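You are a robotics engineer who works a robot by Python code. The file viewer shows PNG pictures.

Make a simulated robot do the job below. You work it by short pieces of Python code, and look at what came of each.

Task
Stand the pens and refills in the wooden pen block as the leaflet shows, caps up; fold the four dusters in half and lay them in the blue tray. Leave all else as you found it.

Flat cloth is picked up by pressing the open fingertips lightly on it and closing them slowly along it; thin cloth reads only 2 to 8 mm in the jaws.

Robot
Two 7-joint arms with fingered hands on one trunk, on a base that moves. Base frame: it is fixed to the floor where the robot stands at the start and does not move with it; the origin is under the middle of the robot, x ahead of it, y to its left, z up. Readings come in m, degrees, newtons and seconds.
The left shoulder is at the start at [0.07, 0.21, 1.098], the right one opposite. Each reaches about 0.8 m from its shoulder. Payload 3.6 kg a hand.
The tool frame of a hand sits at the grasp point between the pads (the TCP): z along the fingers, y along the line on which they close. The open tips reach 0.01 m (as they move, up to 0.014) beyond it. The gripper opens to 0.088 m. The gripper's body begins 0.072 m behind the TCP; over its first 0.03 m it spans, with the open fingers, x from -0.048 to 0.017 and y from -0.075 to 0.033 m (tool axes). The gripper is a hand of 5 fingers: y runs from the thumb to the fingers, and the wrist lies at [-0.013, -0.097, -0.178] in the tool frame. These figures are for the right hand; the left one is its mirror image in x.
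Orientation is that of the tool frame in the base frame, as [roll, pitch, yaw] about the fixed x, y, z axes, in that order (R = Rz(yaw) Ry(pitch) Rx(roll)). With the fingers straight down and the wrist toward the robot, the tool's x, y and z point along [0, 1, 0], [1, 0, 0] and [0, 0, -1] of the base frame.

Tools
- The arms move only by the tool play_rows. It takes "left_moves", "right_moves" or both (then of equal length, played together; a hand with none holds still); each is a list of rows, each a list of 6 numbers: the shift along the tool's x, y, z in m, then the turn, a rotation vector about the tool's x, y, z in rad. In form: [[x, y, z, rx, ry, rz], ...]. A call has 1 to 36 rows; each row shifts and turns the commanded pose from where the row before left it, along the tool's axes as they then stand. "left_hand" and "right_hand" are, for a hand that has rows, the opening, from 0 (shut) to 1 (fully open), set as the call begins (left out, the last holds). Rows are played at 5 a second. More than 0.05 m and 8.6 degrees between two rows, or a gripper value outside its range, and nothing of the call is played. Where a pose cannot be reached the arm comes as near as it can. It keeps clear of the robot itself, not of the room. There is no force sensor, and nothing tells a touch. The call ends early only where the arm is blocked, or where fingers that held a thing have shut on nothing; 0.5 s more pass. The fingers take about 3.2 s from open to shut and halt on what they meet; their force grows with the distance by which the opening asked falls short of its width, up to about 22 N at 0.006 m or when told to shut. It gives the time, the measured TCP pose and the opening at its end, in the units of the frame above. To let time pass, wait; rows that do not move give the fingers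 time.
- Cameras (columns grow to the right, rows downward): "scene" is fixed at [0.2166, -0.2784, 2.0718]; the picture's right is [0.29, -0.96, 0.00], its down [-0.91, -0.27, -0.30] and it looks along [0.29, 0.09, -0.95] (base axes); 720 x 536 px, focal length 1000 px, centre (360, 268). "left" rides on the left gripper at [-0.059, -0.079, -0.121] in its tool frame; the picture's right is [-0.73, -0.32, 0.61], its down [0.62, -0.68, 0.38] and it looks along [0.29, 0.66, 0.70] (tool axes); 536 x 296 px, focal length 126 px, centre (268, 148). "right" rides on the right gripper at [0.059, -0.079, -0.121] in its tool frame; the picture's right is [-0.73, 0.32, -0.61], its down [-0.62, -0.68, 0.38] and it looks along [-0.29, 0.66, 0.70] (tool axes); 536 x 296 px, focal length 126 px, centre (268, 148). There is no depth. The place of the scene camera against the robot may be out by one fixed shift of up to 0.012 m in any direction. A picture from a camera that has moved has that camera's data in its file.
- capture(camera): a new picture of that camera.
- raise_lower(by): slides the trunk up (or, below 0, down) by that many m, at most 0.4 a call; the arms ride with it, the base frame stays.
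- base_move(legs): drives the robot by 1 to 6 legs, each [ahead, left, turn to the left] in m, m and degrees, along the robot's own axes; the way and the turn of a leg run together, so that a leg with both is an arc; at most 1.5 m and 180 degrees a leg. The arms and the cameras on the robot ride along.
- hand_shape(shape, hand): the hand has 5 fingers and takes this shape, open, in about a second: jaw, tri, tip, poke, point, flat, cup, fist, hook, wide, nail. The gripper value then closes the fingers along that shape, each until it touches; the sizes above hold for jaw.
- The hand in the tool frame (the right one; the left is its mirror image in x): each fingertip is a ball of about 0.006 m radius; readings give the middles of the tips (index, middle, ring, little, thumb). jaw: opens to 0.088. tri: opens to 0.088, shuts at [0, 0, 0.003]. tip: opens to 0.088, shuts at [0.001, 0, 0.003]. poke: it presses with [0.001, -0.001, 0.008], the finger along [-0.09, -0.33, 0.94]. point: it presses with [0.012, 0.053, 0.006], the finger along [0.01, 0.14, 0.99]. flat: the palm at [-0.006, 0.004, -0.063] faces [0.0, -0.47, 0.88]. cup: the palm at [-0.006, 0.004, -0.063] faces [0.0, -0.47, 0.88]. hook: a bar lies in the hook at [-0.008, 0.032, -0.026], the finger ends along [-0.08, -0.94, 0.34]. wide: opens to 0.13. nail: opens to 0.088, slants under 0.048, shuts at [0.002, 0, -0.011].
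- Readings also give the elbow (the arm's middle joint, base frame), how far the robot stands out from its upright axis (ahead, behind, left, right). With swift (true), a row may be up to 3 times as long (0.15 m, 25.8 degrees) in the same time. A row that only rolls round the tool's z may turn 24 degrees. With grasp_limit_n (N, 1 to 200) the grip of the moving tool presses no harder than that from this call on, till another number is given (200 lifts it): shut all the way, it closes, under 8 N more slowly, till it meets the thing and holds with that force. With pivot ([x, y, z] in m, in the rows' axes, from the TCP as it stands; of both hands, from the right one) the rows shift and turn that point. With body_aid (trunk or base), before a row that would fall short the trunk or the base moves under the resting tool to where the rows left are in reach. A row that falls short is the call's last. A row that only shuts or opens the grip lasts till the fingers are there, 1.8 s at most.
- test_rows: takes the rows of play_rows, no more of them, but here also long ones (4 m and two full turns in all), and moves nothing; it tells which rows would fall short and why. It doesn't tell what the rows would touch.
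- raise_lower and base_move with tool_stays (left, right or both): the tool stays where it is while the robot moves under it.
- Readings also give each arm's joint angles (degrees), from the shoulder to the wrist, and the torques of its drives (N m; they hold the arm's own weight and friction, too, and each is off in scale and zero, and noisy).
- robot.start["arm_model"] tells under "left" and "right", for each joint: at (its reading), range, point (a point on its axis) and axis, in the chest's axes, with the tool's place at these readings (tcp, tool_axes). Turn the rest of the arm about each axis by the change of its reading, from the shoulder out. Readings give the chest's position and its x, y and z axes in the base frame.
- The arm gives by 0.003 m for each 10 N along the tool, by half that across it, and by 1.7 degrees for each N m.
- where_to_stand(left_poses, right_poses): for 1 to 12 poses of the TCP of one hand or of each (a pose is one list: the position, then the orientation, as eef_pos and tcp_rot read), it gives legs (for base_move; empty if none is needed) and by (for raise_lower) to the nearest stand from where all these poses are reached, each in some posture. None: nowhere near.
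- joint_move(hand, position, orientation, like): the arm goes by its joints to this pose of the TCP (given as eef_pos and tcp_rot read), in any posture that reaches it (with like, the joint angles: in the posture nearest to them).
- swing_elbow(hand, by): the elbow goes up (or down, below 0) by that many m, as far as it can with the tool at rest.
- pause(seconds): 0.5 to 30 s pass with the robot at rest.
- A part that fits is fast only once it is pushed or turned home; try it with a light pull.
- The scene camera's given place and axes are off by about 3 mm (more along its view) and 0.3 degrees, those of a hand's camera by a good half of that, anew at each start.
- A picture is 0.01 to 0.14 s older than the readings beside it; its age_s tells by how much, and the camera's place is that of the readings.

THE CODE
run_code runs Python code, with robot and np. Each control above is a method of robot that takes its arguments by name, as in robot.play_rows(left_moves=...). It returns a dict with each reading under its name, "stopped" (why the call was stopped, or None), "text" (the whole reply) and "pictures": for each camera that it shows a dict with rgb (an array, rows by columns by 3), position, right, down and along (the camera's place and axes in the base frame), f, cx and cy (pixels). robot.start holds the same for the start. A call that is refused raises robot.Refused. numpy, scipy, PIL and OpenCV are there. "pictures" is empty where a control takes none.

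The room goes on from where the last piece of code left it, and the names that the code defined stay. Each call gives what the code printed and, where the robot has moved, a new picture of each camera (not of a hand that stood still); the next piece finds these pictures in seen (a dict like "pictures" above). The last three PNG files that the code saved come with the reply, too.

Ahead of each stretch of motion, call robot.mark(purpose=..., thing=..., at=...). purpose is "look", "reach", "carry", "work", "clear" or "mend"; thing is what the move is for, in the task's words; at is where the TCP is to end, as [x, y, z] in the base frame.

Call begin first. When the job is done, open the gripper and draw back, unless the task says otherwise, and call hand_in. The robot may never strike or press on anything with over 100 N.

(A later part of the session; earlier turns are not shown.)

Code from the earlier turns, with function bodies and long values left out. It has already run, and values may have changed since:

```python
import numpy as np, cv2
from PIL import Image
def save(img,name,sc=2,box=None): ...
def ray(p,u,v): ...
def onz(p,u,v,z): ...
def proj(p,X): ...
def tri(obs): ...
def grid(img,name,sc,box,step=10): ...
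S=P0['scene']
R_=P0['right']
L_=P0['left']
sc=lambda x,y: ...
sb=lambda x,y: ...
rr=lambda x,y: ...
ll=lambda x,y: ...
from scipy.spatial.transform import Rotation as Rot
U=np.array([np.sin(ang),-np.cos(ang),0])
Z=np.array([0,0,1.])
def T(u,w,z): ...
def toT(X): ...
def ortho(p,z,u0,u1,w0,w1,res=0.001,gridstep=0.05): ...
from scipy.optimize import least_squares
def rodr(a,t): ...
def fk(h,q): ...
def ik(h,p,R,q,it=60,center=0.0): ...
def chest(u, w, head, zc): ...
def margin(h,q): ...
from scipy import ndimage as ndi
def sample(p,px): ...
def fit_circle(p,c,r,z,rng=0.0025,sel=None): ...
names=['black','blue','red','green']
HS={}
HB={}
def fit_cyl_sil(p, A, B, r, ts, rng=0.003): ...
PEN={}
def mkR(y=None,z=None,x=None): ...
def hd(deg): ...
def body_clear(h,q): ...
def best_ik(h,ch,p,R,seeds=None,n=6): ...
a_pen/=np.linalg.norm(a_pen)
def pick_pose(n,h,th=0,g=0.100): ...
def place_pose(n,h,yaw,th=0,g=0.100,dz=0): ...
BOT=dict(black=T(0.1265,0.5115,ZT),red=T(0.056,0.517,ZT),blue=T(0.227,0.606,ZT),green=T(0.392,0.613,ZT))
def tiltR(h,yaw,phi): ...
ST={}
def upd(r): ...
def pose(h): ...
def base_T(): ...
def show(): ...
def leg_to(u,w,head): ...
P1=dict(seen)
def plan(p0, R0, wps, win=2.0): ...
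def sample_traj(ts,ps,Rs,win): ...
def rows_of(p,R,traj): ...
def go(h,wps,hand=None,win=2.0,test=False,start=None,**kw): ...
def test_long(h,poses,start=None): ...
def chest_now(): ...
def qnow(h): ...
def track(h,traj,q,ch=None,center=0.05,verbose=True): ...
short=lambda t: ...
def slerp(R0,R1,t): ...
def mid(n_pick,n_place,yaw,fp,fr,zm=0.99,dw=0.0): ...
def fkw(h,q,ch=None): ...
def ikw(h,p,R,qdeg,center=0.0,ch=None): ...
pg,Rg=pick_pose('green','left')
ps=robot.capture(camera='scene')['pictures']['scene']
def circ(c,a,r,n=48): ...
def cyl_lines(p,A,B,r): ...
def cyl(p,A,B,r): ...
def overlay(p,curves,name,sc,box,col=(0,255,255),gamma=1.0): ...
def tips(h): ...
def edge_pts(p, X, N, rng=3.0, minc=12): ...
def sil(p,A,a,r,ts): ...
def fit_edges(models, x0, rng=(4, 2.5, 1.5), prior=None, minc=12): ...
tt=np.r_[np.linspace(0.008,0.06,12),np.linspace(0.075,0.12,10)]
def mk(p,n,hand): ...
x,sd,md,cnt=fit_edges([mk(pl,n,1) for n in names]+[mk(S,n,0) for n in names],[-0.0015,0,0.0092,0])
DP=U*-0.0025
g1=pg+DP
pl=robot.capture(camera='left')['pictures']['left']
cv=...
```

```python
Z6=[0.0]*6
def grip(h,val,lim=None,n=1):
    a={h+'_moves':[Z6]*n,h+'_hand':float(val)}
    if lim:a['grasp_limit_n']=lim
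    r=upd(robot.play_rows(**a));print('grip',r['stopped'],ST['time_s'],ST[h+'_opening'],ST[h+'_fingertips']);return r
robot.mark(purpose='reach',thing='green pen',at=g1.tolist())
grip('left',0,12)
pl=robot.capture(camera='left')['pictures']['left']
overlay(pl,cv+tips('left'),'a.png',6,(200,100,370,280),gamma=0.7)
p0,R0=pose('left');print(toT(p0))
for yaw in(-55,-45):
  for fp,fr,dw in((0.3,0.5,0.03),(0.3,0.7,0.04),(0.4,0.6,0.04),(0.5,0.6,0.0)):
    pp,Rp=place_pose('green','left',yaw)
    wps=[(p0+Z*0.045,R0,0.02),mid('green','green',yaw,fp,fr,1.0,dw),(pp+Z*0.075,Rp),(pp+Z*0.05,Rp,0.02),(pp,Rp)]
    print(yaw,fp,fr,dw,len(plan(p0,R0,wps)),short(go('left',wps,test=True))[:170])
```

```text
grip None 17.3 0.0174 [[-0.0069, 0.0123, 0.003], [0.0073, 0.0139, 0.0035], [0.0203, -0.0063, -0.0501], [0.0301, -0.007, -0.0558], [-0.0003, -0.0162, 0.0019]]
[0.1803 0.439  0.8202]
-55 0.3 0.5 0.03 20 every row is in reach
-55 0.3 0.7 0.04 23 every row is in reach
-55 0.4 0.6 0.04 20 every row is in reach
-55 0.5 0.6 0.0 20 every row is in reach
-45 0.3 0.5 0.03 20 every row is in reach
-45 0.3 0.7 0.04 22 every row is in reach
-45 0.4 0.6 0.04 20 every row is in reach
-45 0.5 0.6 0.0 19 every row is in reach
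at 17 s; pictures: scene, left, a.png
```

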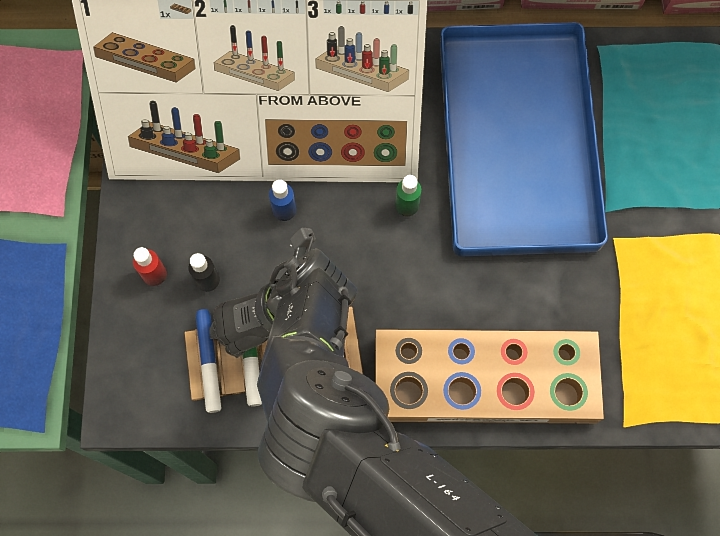

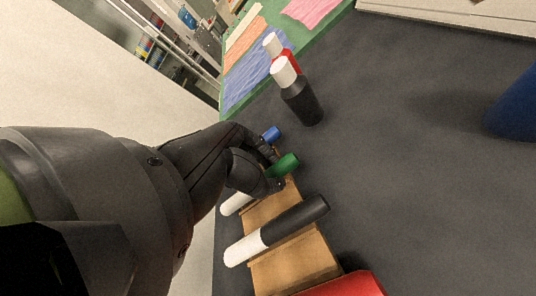

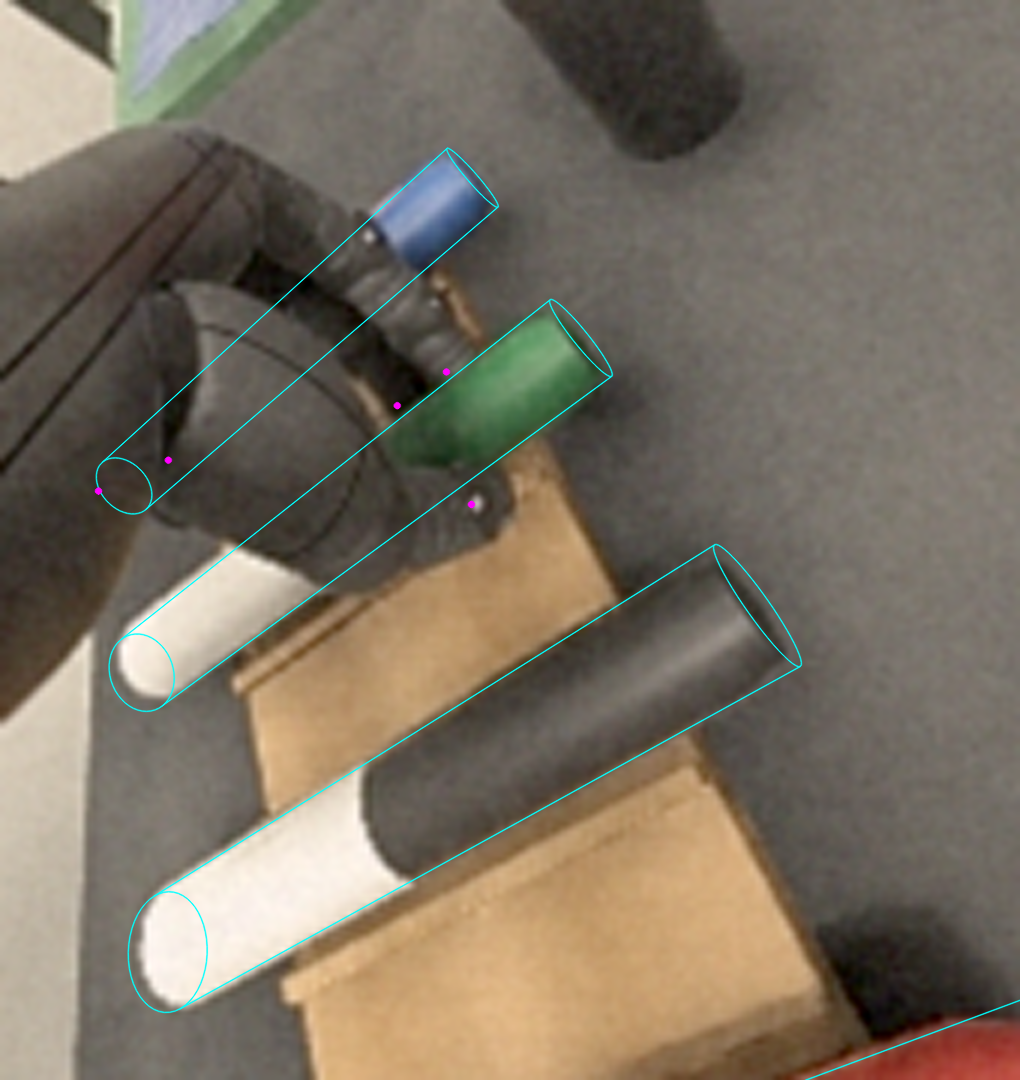

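```python
YAW=-48
pp,Rp=place_pose('green','left',YAW);pp=pp+U*-0.002
robot.mark(purpose='carry',thing='green pen',at=pp.tolist())
wps=[(p0+Z*0.035,R0,0.015),mid('green','green',YAW,0.45,0.6,0.985,0.02),(pp+Z*0.07,Rp),(pp+Z*0.045,Rp,0.02)]
t=short(go('left',wps,test=True));print(t)
if t.startswith('every'):
    r=go('left',wps);show();print(ST['left_fingertips'])
    ps=robot.capture(camera='scene')['pictures']['scene'];pl=robot.capture(camera='left')['pictures']['left']
    save(ps['rgb'],'a.png',6,(470,280,680,460));save(pl['rgb'],'b.png',6,(140,100,380,296))
```

```text
every row is in reach
19 rows; stopped None err mm [ 0.   0.3 -0.1] deg 0.21 open 0.013 q [-28.3, -6.6, 4.1, 102.3, -50.9, 23.3, 134.8]
t 22.7 stopped None base [ 0.72  -0.012  0.05 ] chest z 1.3373
  left [0.5866 0.4026 0.9574] [-64.0, 89.8, -95.2] open 0.013 q [-28.3, -6.6, 4.1, 102.3, -50.9, 23.3, 134.8] elbow [ 0.543 -0.059  1.055]
  right [1.1484 0.3651 1.182 ] [-179.9, -0.2, 106.8] open 0.0877 q [4.3, 142.6, -40.6, 129.1, -34.2, 3.6, 161.4] elbow [1.1319 0.0656 1.571 ]
[[-0.0069, 0.0115, 0.003], [0.0066, 0.0117, 0.0031], [0.0209, -0.0031, -0.0552], [0.0309, -0.0047, -0.0604], [0.0, -0.0154, 0.0016]]
at 23 s; pictures: scene, left, a.png, b.png
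```

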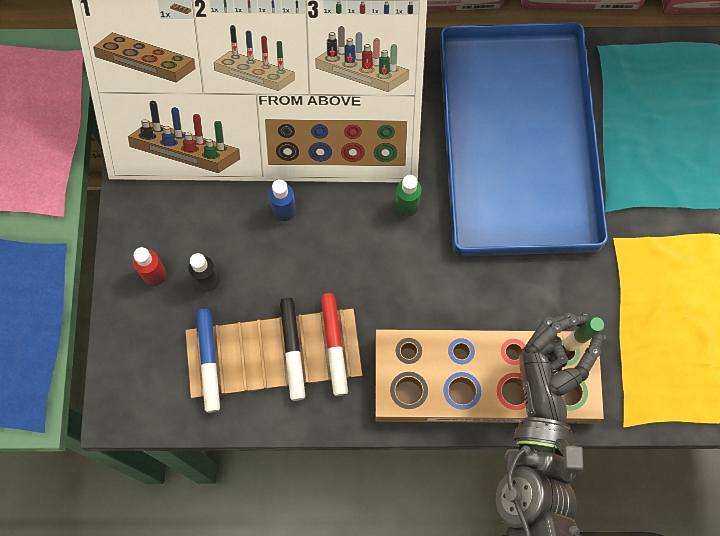

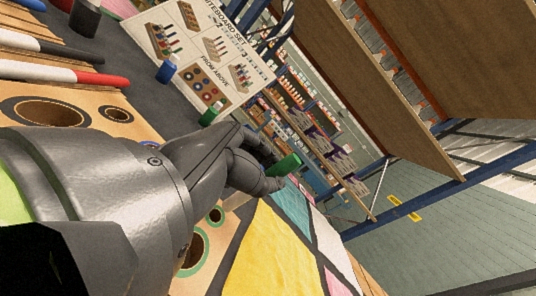

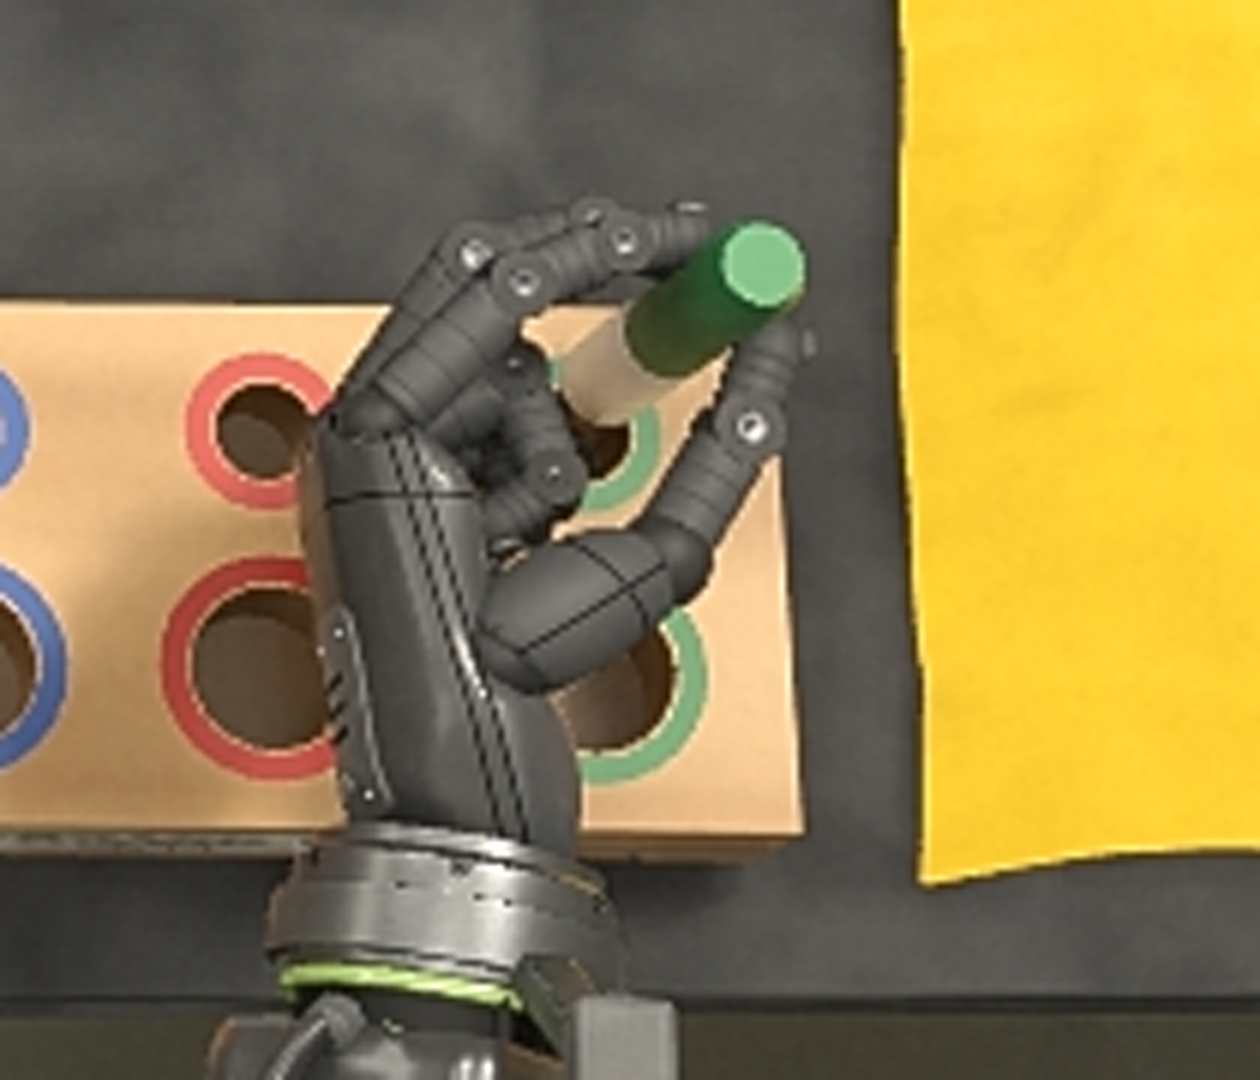

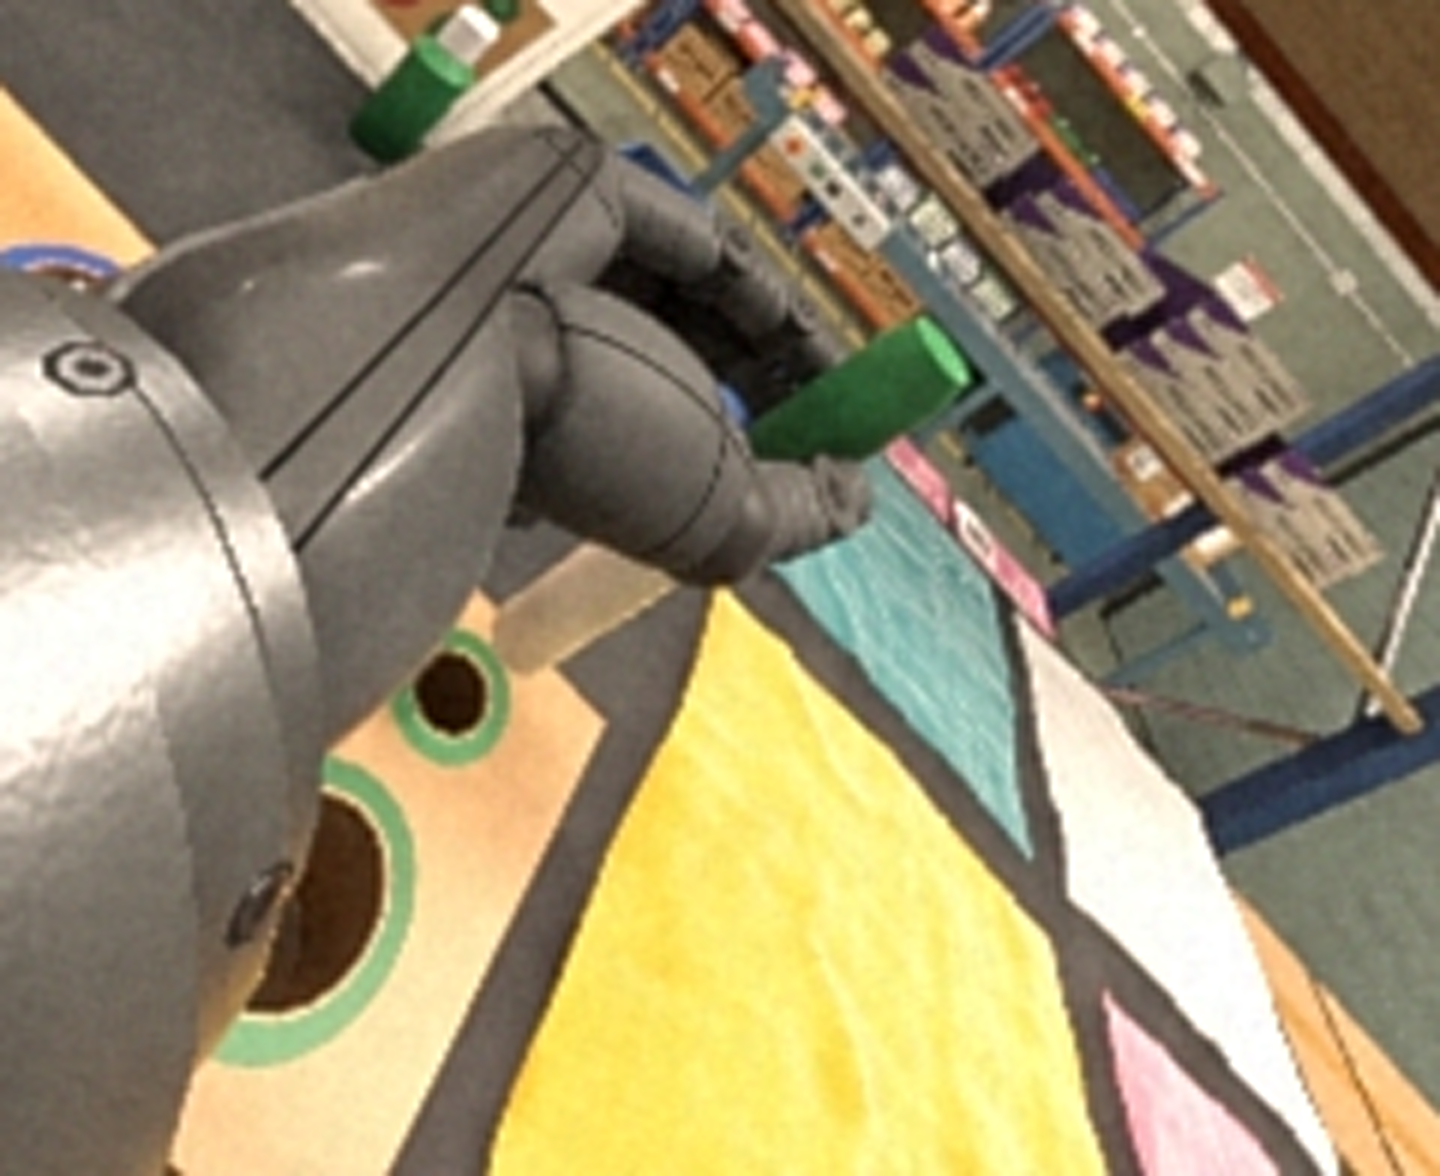

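```python
def shifted(p,d,rv=None):
    q=dict(p);q['position']=p['position']+d
    if rv is not None:
        Rr=Rot.from_rotvec(rv).as_matrix()
        for k in('right','down','along'):q[k]=Rr@p[k]
    return q
TH=np.linspace(0,2*np.pi,40,endpoint=False);E=np.c_[np.cos(TH),np.sin(TH),0*TH]
HM=np.zeros((296,536),np.uint8)   # left-hand self mask (generous)
cv2.fillPoly(HM,[np.array([(0,122),(95,124),(155,142),(226,117),(245,120),(282,150),(294,190),(268,202),(245,200),(228,192),(222,208),(197,230),(175,296),(0,296)])],1)
def vis_mask(p,X,mask):
    q=proj(p,X);ok=(q[:,0]>6)&(q[:,0]<p['rgb'].shape[1]-6)&(q[:,1]>6)&(q[:,1]<p['rgb'].shape[0]-6)&((X-p['position'])@p['along']>0.02)
    if mask is not None:
        qi=np.clip(q.astype(int),0,[mask.shape[1]-1,mask.shape[0]-1]);ok&=mask[qi[:,1],qi[:,0]]==0
    return ok
RS,RB=0.0166,0.0233
def ring_pts(which):
    X=[];N=[]
    for n,k in which:
        c,r=(HS[n],RS) if k=='s' else (HB[n],RB);X.append(c+E*r);N.append(E)
    return np.vstack(X),np.vstack(N)
ALLR=[(n,k) for n in names for k in'sb']
def fit_block(p,which=ALLR,mask=HM,x0=(-0.002,0,-0.002)):
    X,N=ring_pts(which);ok=vis_mask(p,X+T(*x0),mask);X,N=X[ok],N[ok]
    return fit_edges([(p,lambda x:(X+T(*x[:3])+N*x[3],N),1)],[*x0,0],rng=(2.5,1.5,1.2),prior=lambda x:np.array([x[3]/0.001]))
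for nm,p_,m in(('L now',pl,HM),('L0',L_,HM),('L1',P1['left'],HM),('R0',R_,HM[:,::-1])):
    print(nm,fit_block(p_,mask=m))
print('green only',fit_block(pl,[('green','s'),('green','b')]))
print('black only',fit_block(pl,[('black','s'),('black','b')]))
x=fit_block(pl)[0];DB=T(*x[:3])
p1,R1=pose('left')
A0=p1-Z*0.0985+R1[:,2]*0.005
rc=[circ(HS[n]+DB,Z,RS) for n in names]+[circ(HB[n]+DB,Z,RB) for n in names]
overlay(pl,rc+cyl(pl,A0,A0+Z*0.133,0.0093)+tips('left'),'a.png',9,(180,130,320,290))
overlay(ps,cyl(ps,A0-DB,A0-DB+Z*0.133,0.0093)+[t-DB for t in tips('left')],'b.png',14,(540,300,620,380));None
```

```text
L now (array([ 0.0003, -0.0008,  0.0022, -0.0022]), array([0.0001, 0.0001, 0.0003, 0.0001]), np.float64(0.38790716749271514), [69])
L0 (array([-0.0001, -0.0002, -0.003 ,  0.    ]), array([0.0007, 0.0001, 0.0011, 0.0001]), np.float64(0.15990243381961672), [65])
L1 (array([ 0.0003,  0.0013, -0.0072, -0.    ]), array([0.0005, 0.0002, 0.001 , 0.0001]), np.float64(0.152723647447285), [186])
R0 (array([-0.0021,  0.0017, -0.0017, -0.0003]), array([0.0001, 0.0002, 0.0002, 0.    ]), np.float64(0.07645765120774613), [237])
green only (array([-0.0004,  0.0038, -0.0032,  0.    ]), array([0.0003, 0.0004, 0.0006, 0.0001]), np.float64(0.08188618264931184), [38])
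black only (array([-0.0009,  0.0001,  0.0008, -0.0021]), array([0.0007, 0.0005, 0.0006, 0.0001]), np.float64(0.3458889190561423), [39])
at 23 s; pictures: a.png, b.png
```

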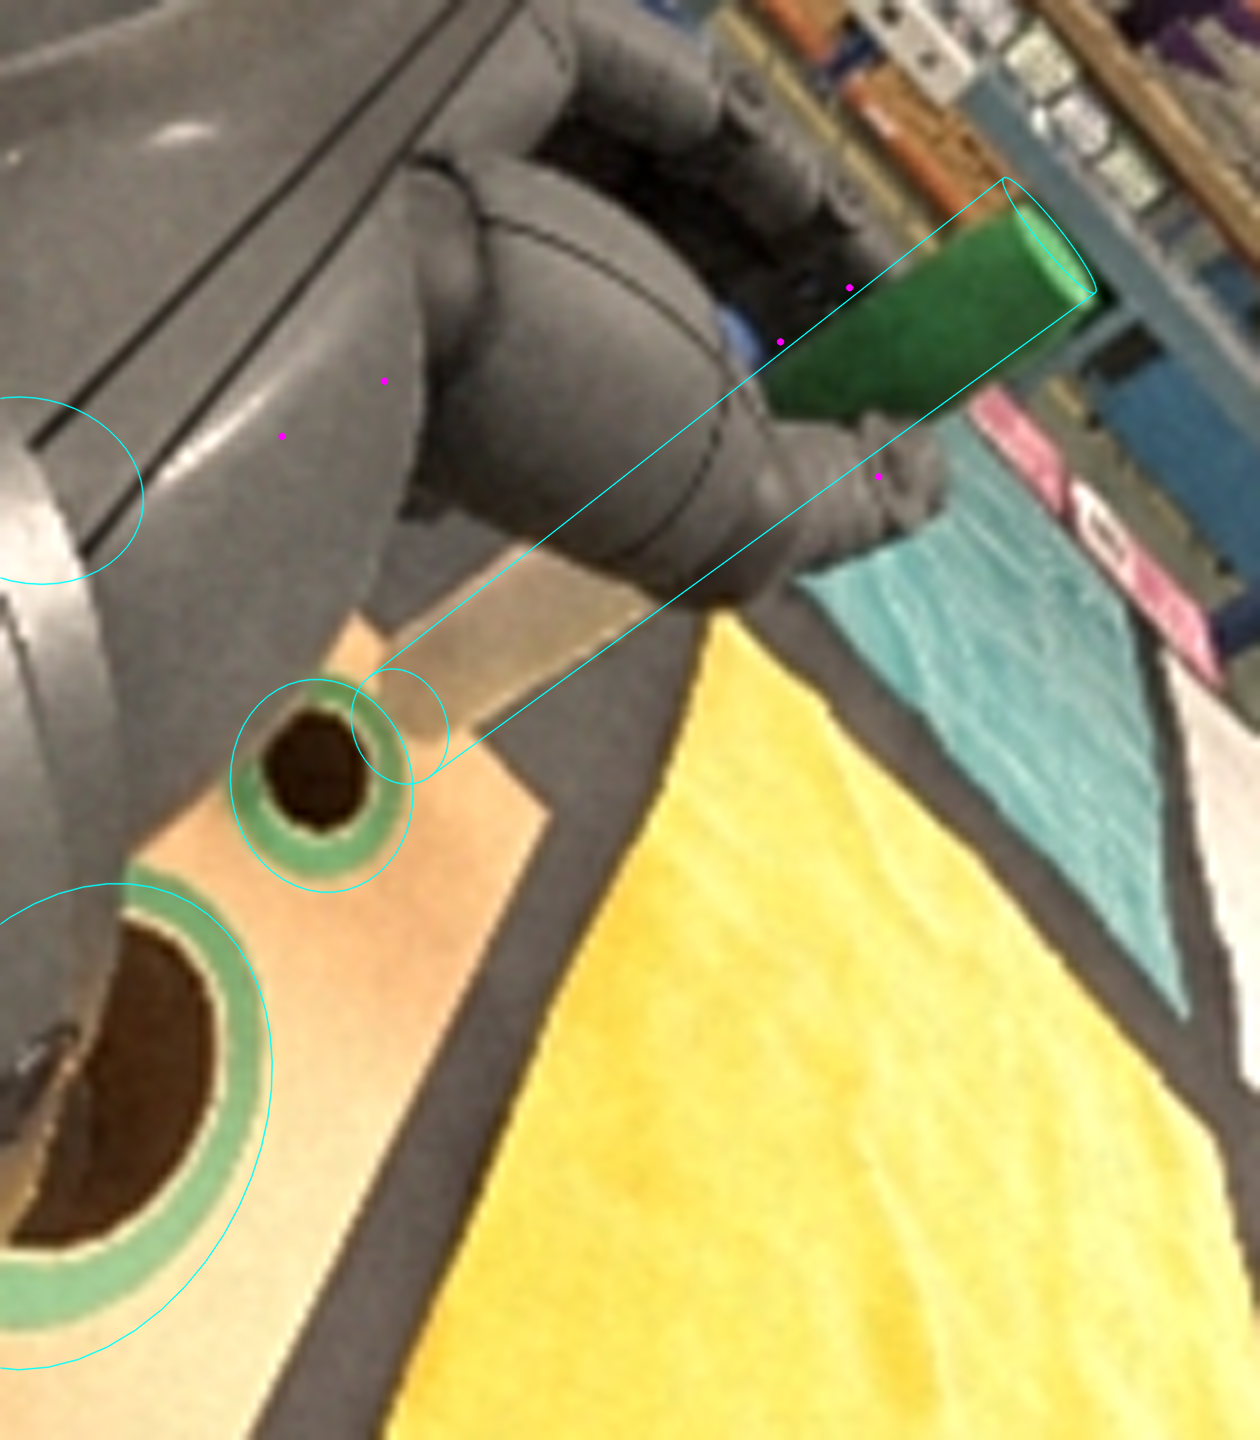

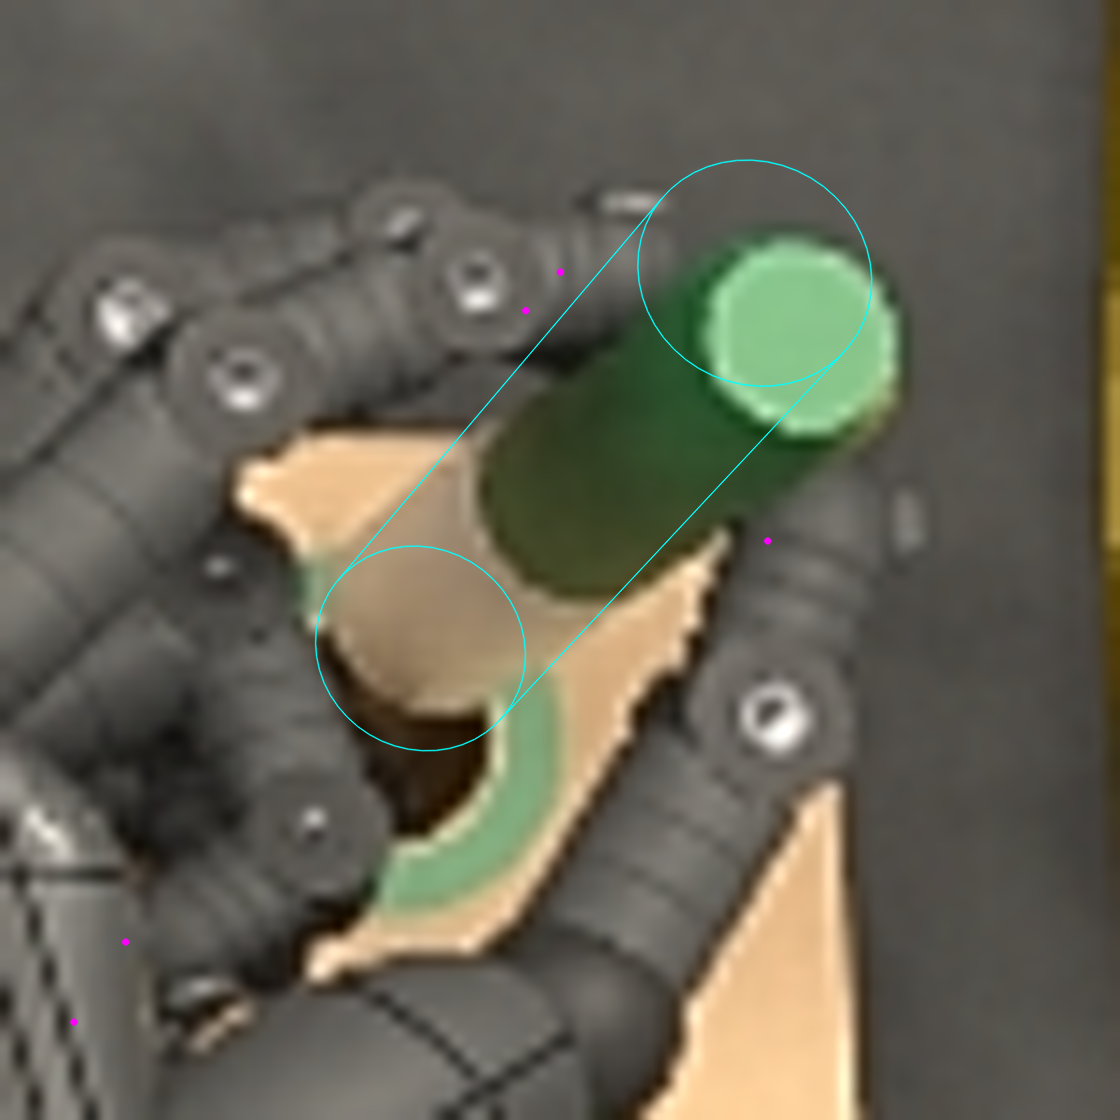

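```python
xg=fit_block(pl,[('green','s'),('green','b')],x0=(-0.0004,0.0038,-0.0032));print(xg)
xa=fit_block(pl,x0=xg[0][:3]);print('all',xa)
print('black',fit_block(pl,[('black','s'),('black','b')],x0=xg[0][:3]))
DB=T(*xg[0][:3])
rc=[circ(HS[n]+DB,Z,RS) for n in names]+[circ(HB[n]+DB,Z,RB) for n in names]
overlay(pl,rc,'c.png',6,(0,60,260,296))
plb=shifted(pl,-DB)  # hand camera in block(scene) frame
top,e=tri([(ps,540+800/14,300+338/14),(plb,180+1053/9,130+256/9)]);print('top',toT(top),e)
bot,e=tri([(ps,540+432/14,300+617/14),(plb,180+424/9,130+697/9)]);print('bot',toT(bot),e,np.linalg.norm(top-bot))
print('hole',toT(HS['green']))
overlay(plb,cyl(plb,bot,top,0.0093),'a.png',9,(180,130,320,240))
overlay(ps,cyl(ps,bot,top,0.0093),'b.png',14,(540,300,620,380));None
```

```text
(array([-0.0007,  0.0035, -0.0027,  0.0001]), array([0.0003, 0.0004, 0.0006, 0.0001]), np.float64(0.08009246976059173), [39])
all (array([-0.0009,  0.0038, -0.0018,  0.0002]), array([0.0001, 0.0001, 0.0003, 0.0001]), np.float64(0.3376536493593212), [98])
black (array([ 0.    ,  0.0032, -0.    , -0.    ]), array([0.0003, 0.0002, 0.0003, 0.0001]), np.float64(0.1644368748383091), [59])
top [0.5927 0.4003 0.9935] [array([0.3, 0.1]), array([-0.2, -0.2])]
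bot [0.5906 0.4081 0.863 ] [array([0.6, 0. ]), array([-0.4, -0.3])] 0.13070769026719795
hole [0.5886 0.4024 0.8425]
at 23 s; pictures: c.png, a.png, b.png
```

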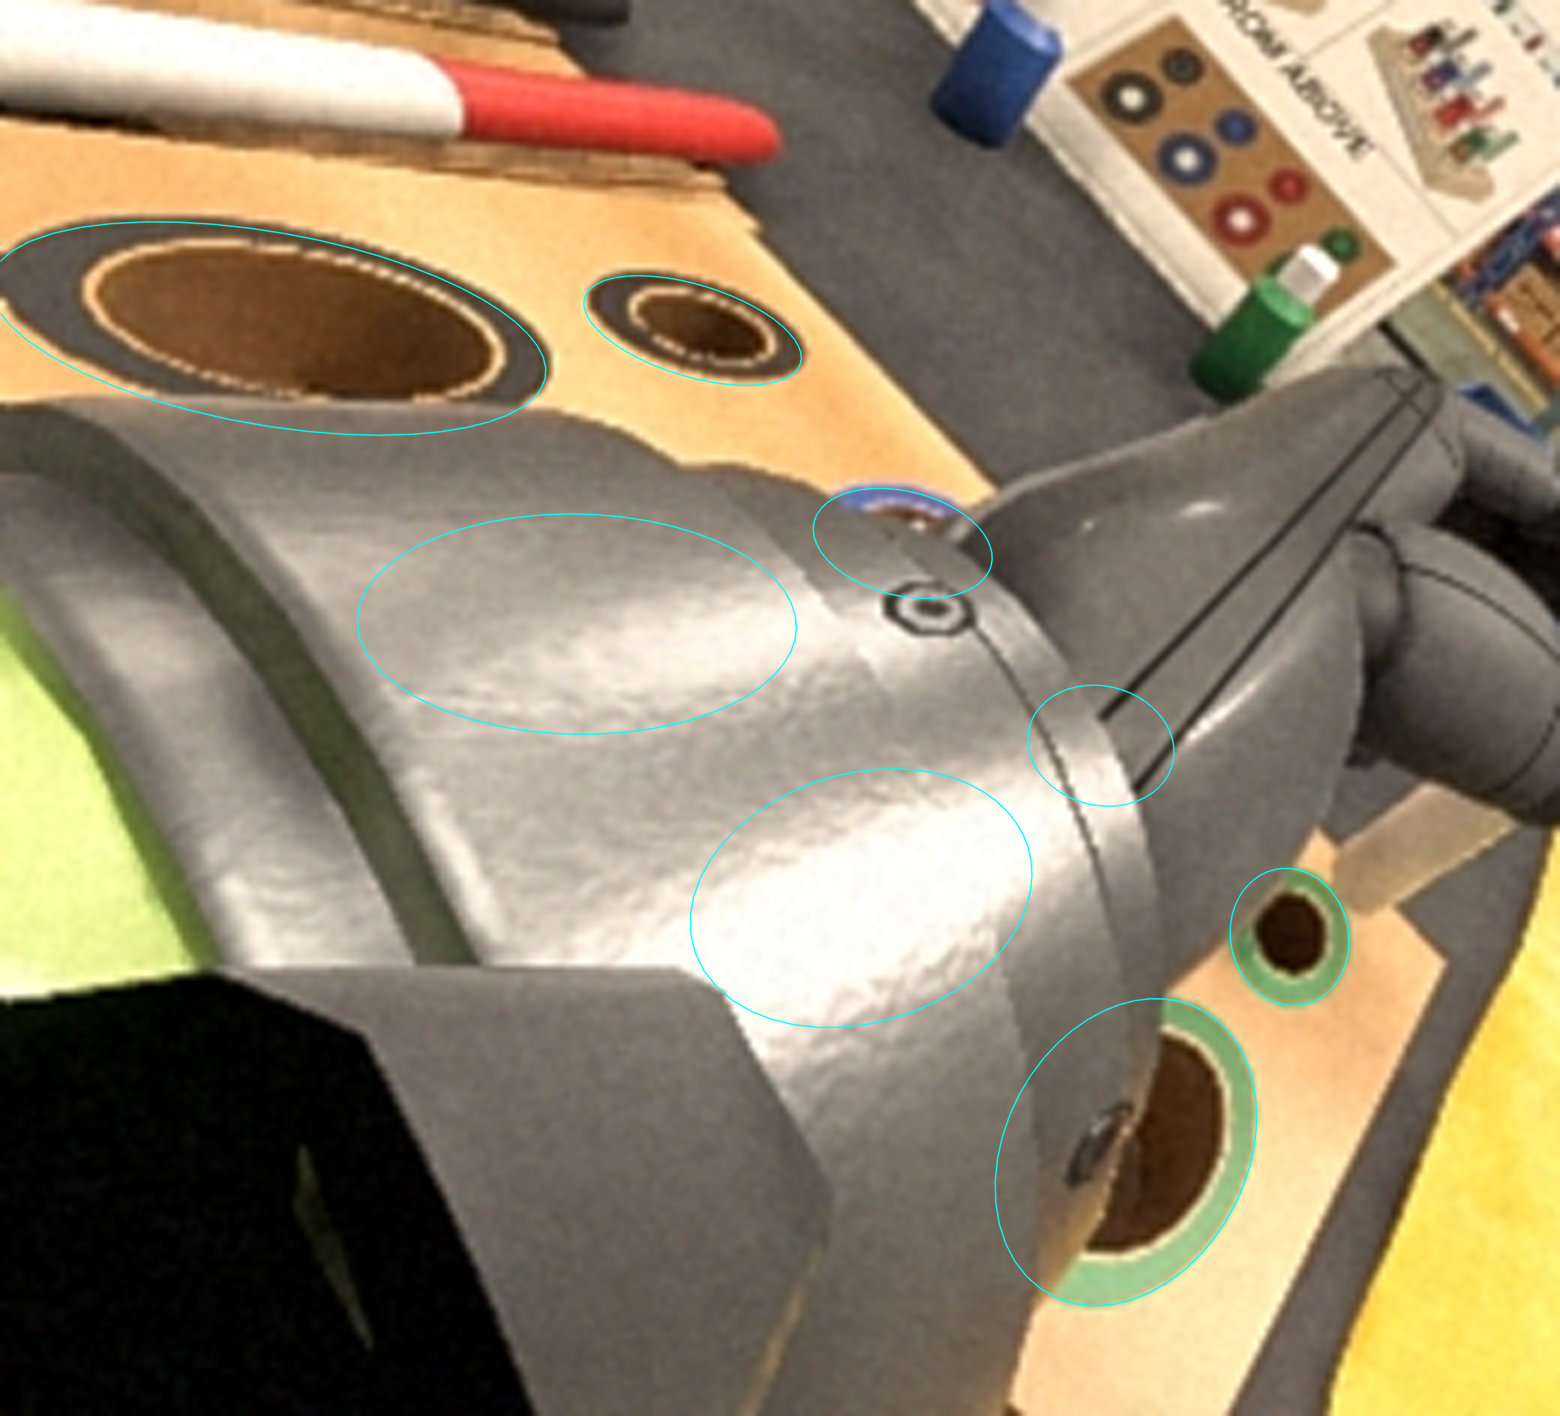

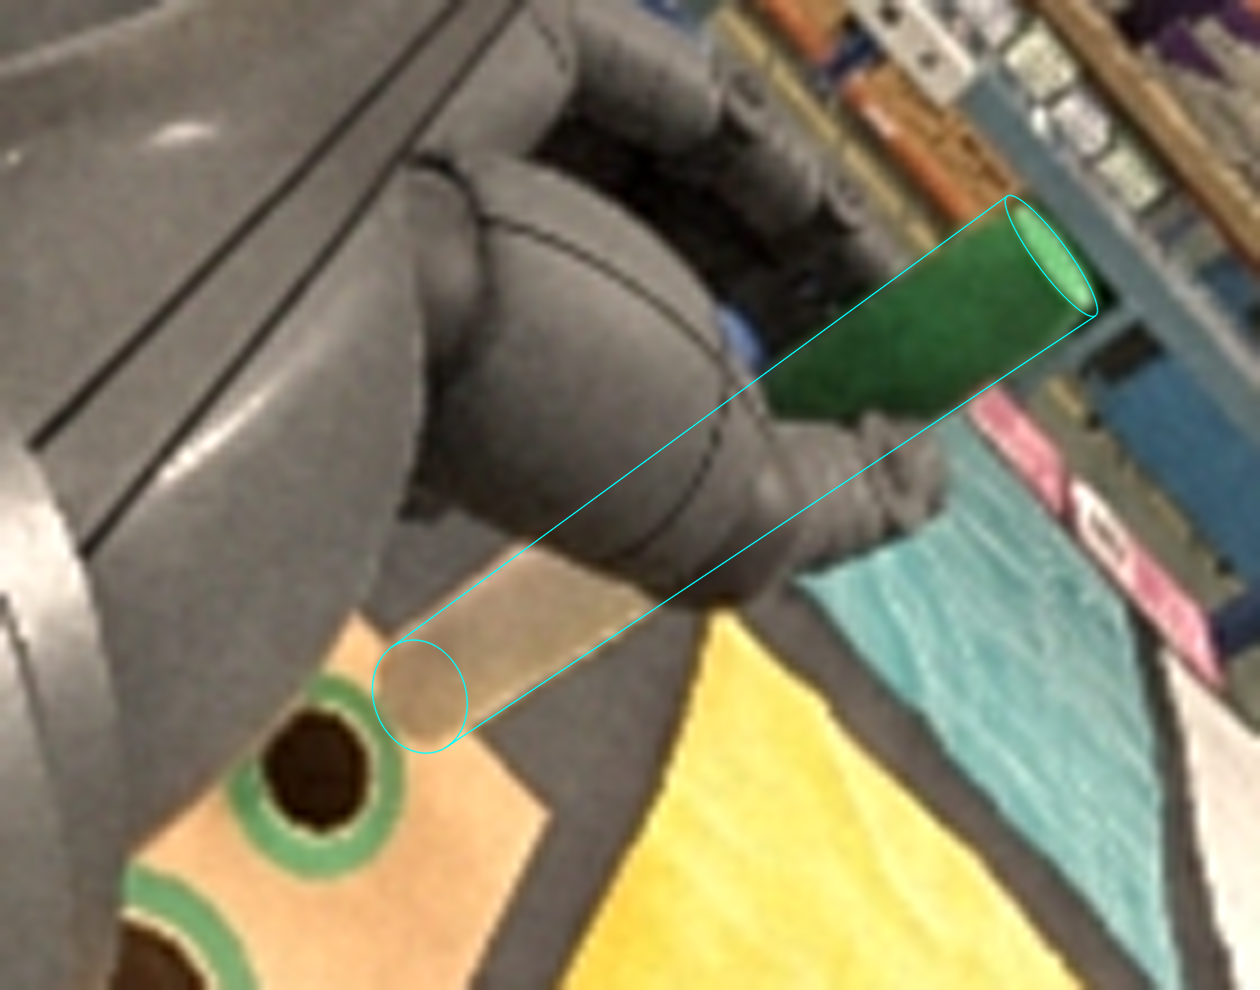

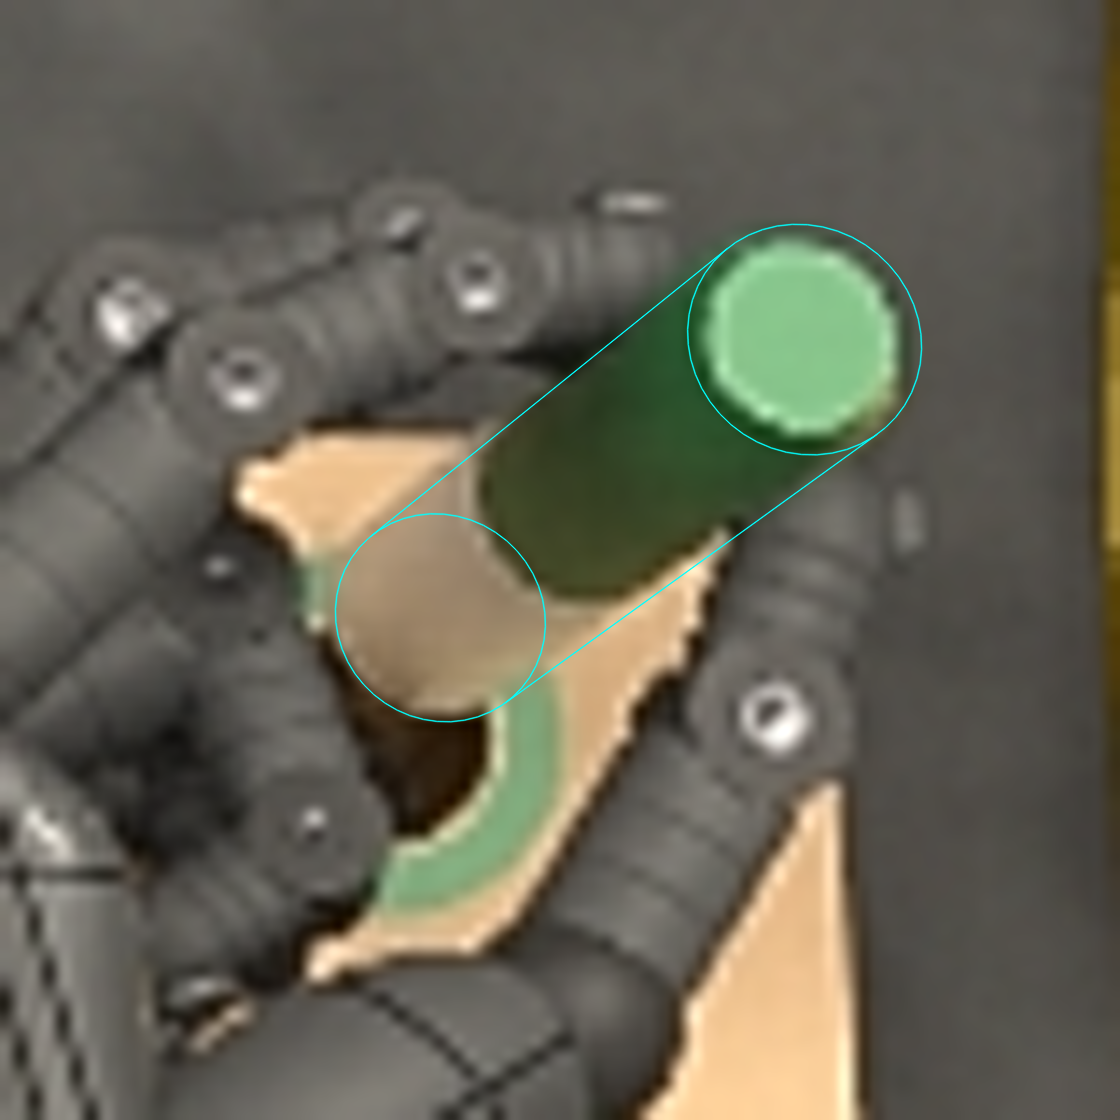

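```python
def align(h,bot,top,target):
    # returns function dz -> tool pose putting the object upright with its foot at target+dz (all in block frame; DB shifts to robot frame)
    p,R=pose(h);a=(top-bot)/np.linalg.norm(top-bot);c=np.cross(a,Z)
    Rc=Rot.from_rotvec(c/np.linalg.norm(c)*np.arcsin(np.linalg.norm(c))).as_matrix()
    off=Rc@(p-(bot+DB))
    print('lean',np.round(np.degrees(np.arccos(a[2])),1),'foot off mm',np.round(toT(bot-target)*1000,1),'foot in tool',R.T@(bot+DB-p),'top in tool',R.T@(top+DB-p))
    return lambda dz:(target+DB+Z*dz+off,Rc@R)
F=align('left',bot,top,HS['green'])
b_t=R1.T@(bot+DB-p1);t_t=R1.T@(top+DB-p1)
robot.mark(purpose='carry',thing='green pen',at=F(-0.03)[0].tolist())
r=go('left',[(*F(0.004),0.008,2)],win=1.5)
ps=robot.capture(camera='scene')['pictures']['scene'];pl=robot.capture(camera='left')['pictures']['left']
xg=fit_block(pl,[('green','s'),('green','b')],x0=toT(DB));print(xg);DB=T(*xg[0][:3]);plb=shifted(pl,-DB)
p1,R1=pose('left');bot=p1+R1@b_t-DB;top=p1+R1@t_t-DB;print(toT(bot),toT(top),toT(HS['green']))
overlay(plb,cyl(plb,bot,top,0.0093),'a.png',9,(180,130,320,240))
overlay(ps,cyl(ps,bot,top,0.0093),'b.png',14,(540,300,620,380));None
```

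```text
lean 3.5 foot off mm [ 2.   5.7 20.5] foot in tool [0.0971 0.0047 0.0083] top in tool [-0.0333 -0.0028  0.0048]
4 rows; stopped None err mm [-0.2  0.6 -0.6] deg 0.22 open 0.0122 q [-28.0, -1.2, 0.2, 100.7, -41.3, 18.0, 129.9]
(array([-0.0012,  0.0028, -0.0017,  0.0001]), array([0.0002, 0.0003, 0.0005, 0.0001]), np.float64(0.08366045695042054), [41])
[0.5886 0.4034 0.8449] [0.5889 0.4037 0.9756] [0.5886 0.4024 0.8425]
at 24 s; pictures: scene, left, a.png, b.png
```

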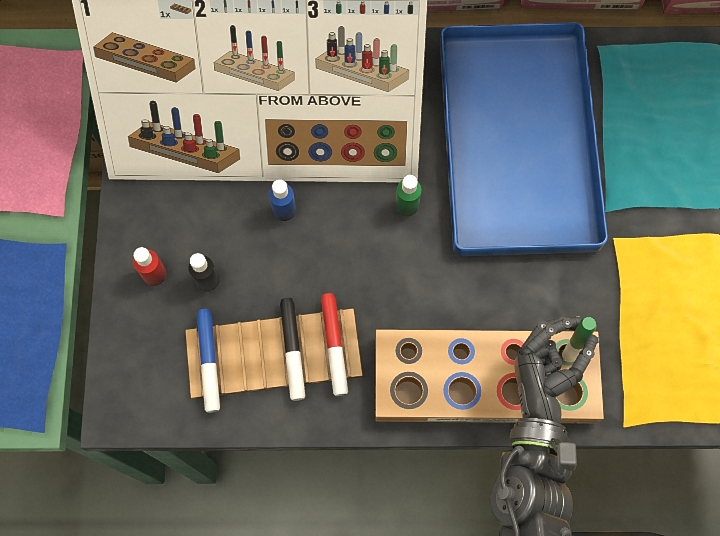

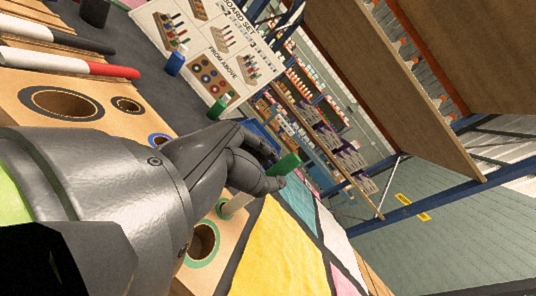

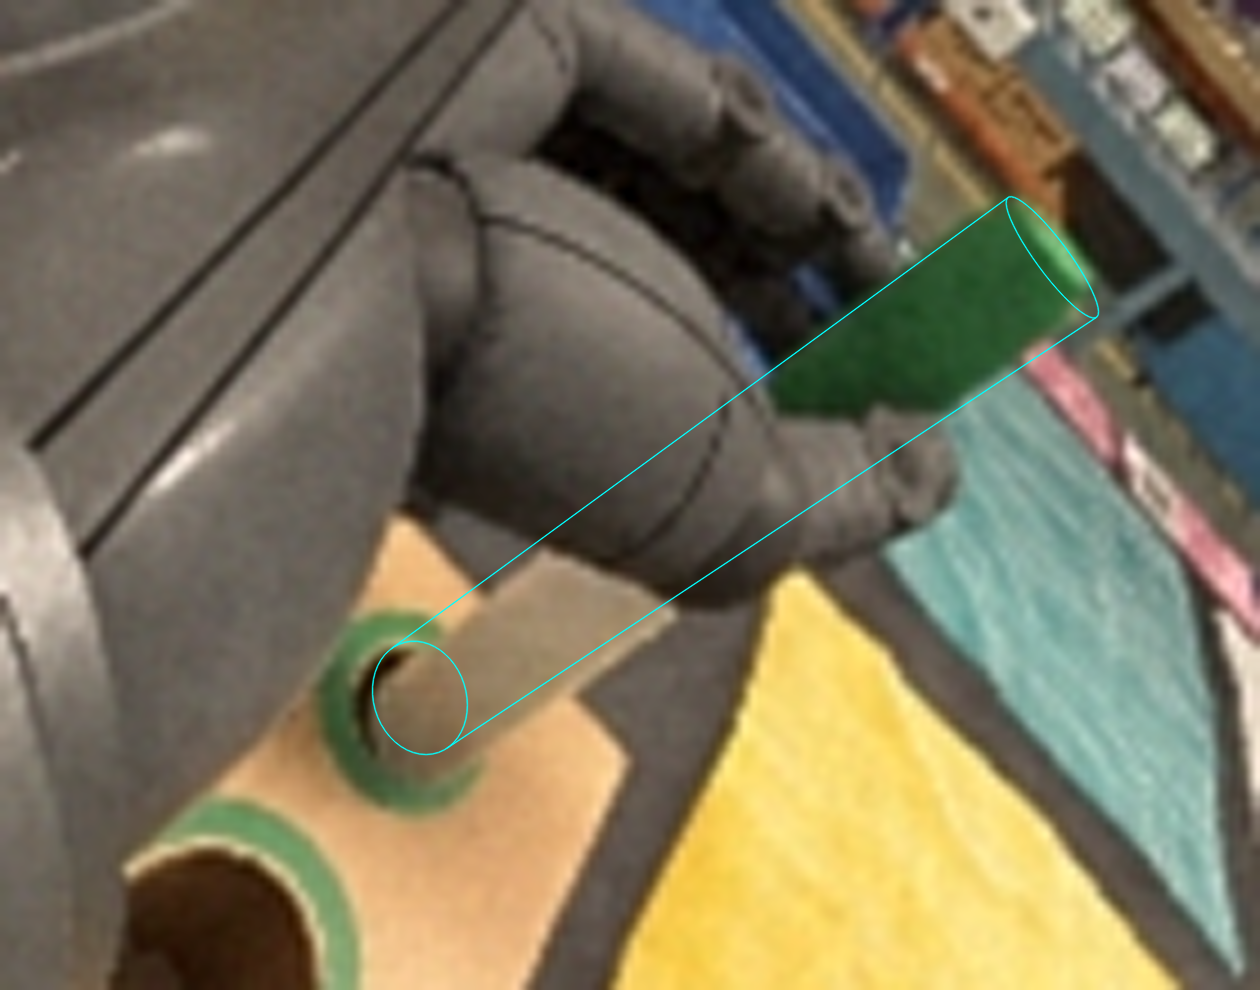

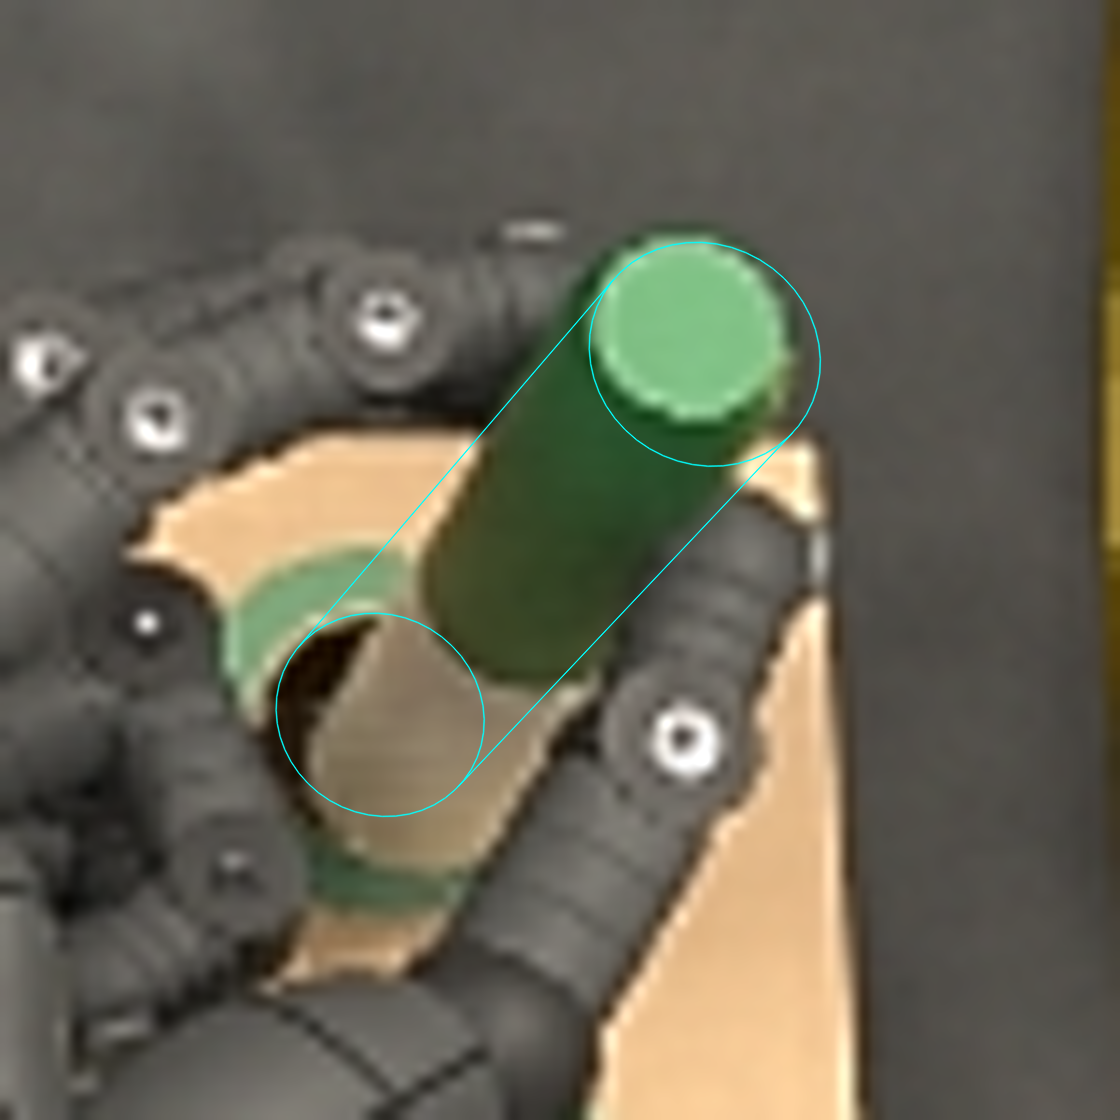

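```python
top,e=tri([(ps,540+688/14,300+326/14),(plb,180+1058/9,130+250/9)]);print('top',toT(top),e)
bot,e=tri([(ps,540+412/14,300+768/14),(plb,180+426/9,130+720/9)]);print('bot',toT(bot),e,np.linalg.norm(top-bot))
print('hole',toT(HS['green']),ST['left_fingertips'])
F=align('left',bot,top,HS['green'])
overlay(plb,cyl(plb,bot,top,0.0093),'a.png',9,(180,130,320,240))
overlay(ps,cyl(ps,bot,top,0.0093),'b.png',14,(540,300,620,380));None
```

```text
top [0.5885 0.4056 0.9761] [array([0.8, 0.2]), array([-0.5, -0.5])]
bot [0.5904 0.3976 0.8489] [array([0.1, 0. ]), array([-0.1, -0.1])] 0.1274770861836832
hole [0.5886 0.4024 0.8425] [[-0.0081, 0.0115, 0.0043], [0.0069, 0.0111, 0.003], [0.0209, -0.0031, -0.0552], [0.0309, -0.0047, -0.0604], [-0.0015, -0.0147, 0.0022]]
lean 3.7 foot off mm [ 1.8 -4.8  6.4] foot in tool [ 0.0935 -0.001   0.0056] top in tool [-0.034  -0.0011  0.0058]
at 24 s; pictures: a.png, b.png
```

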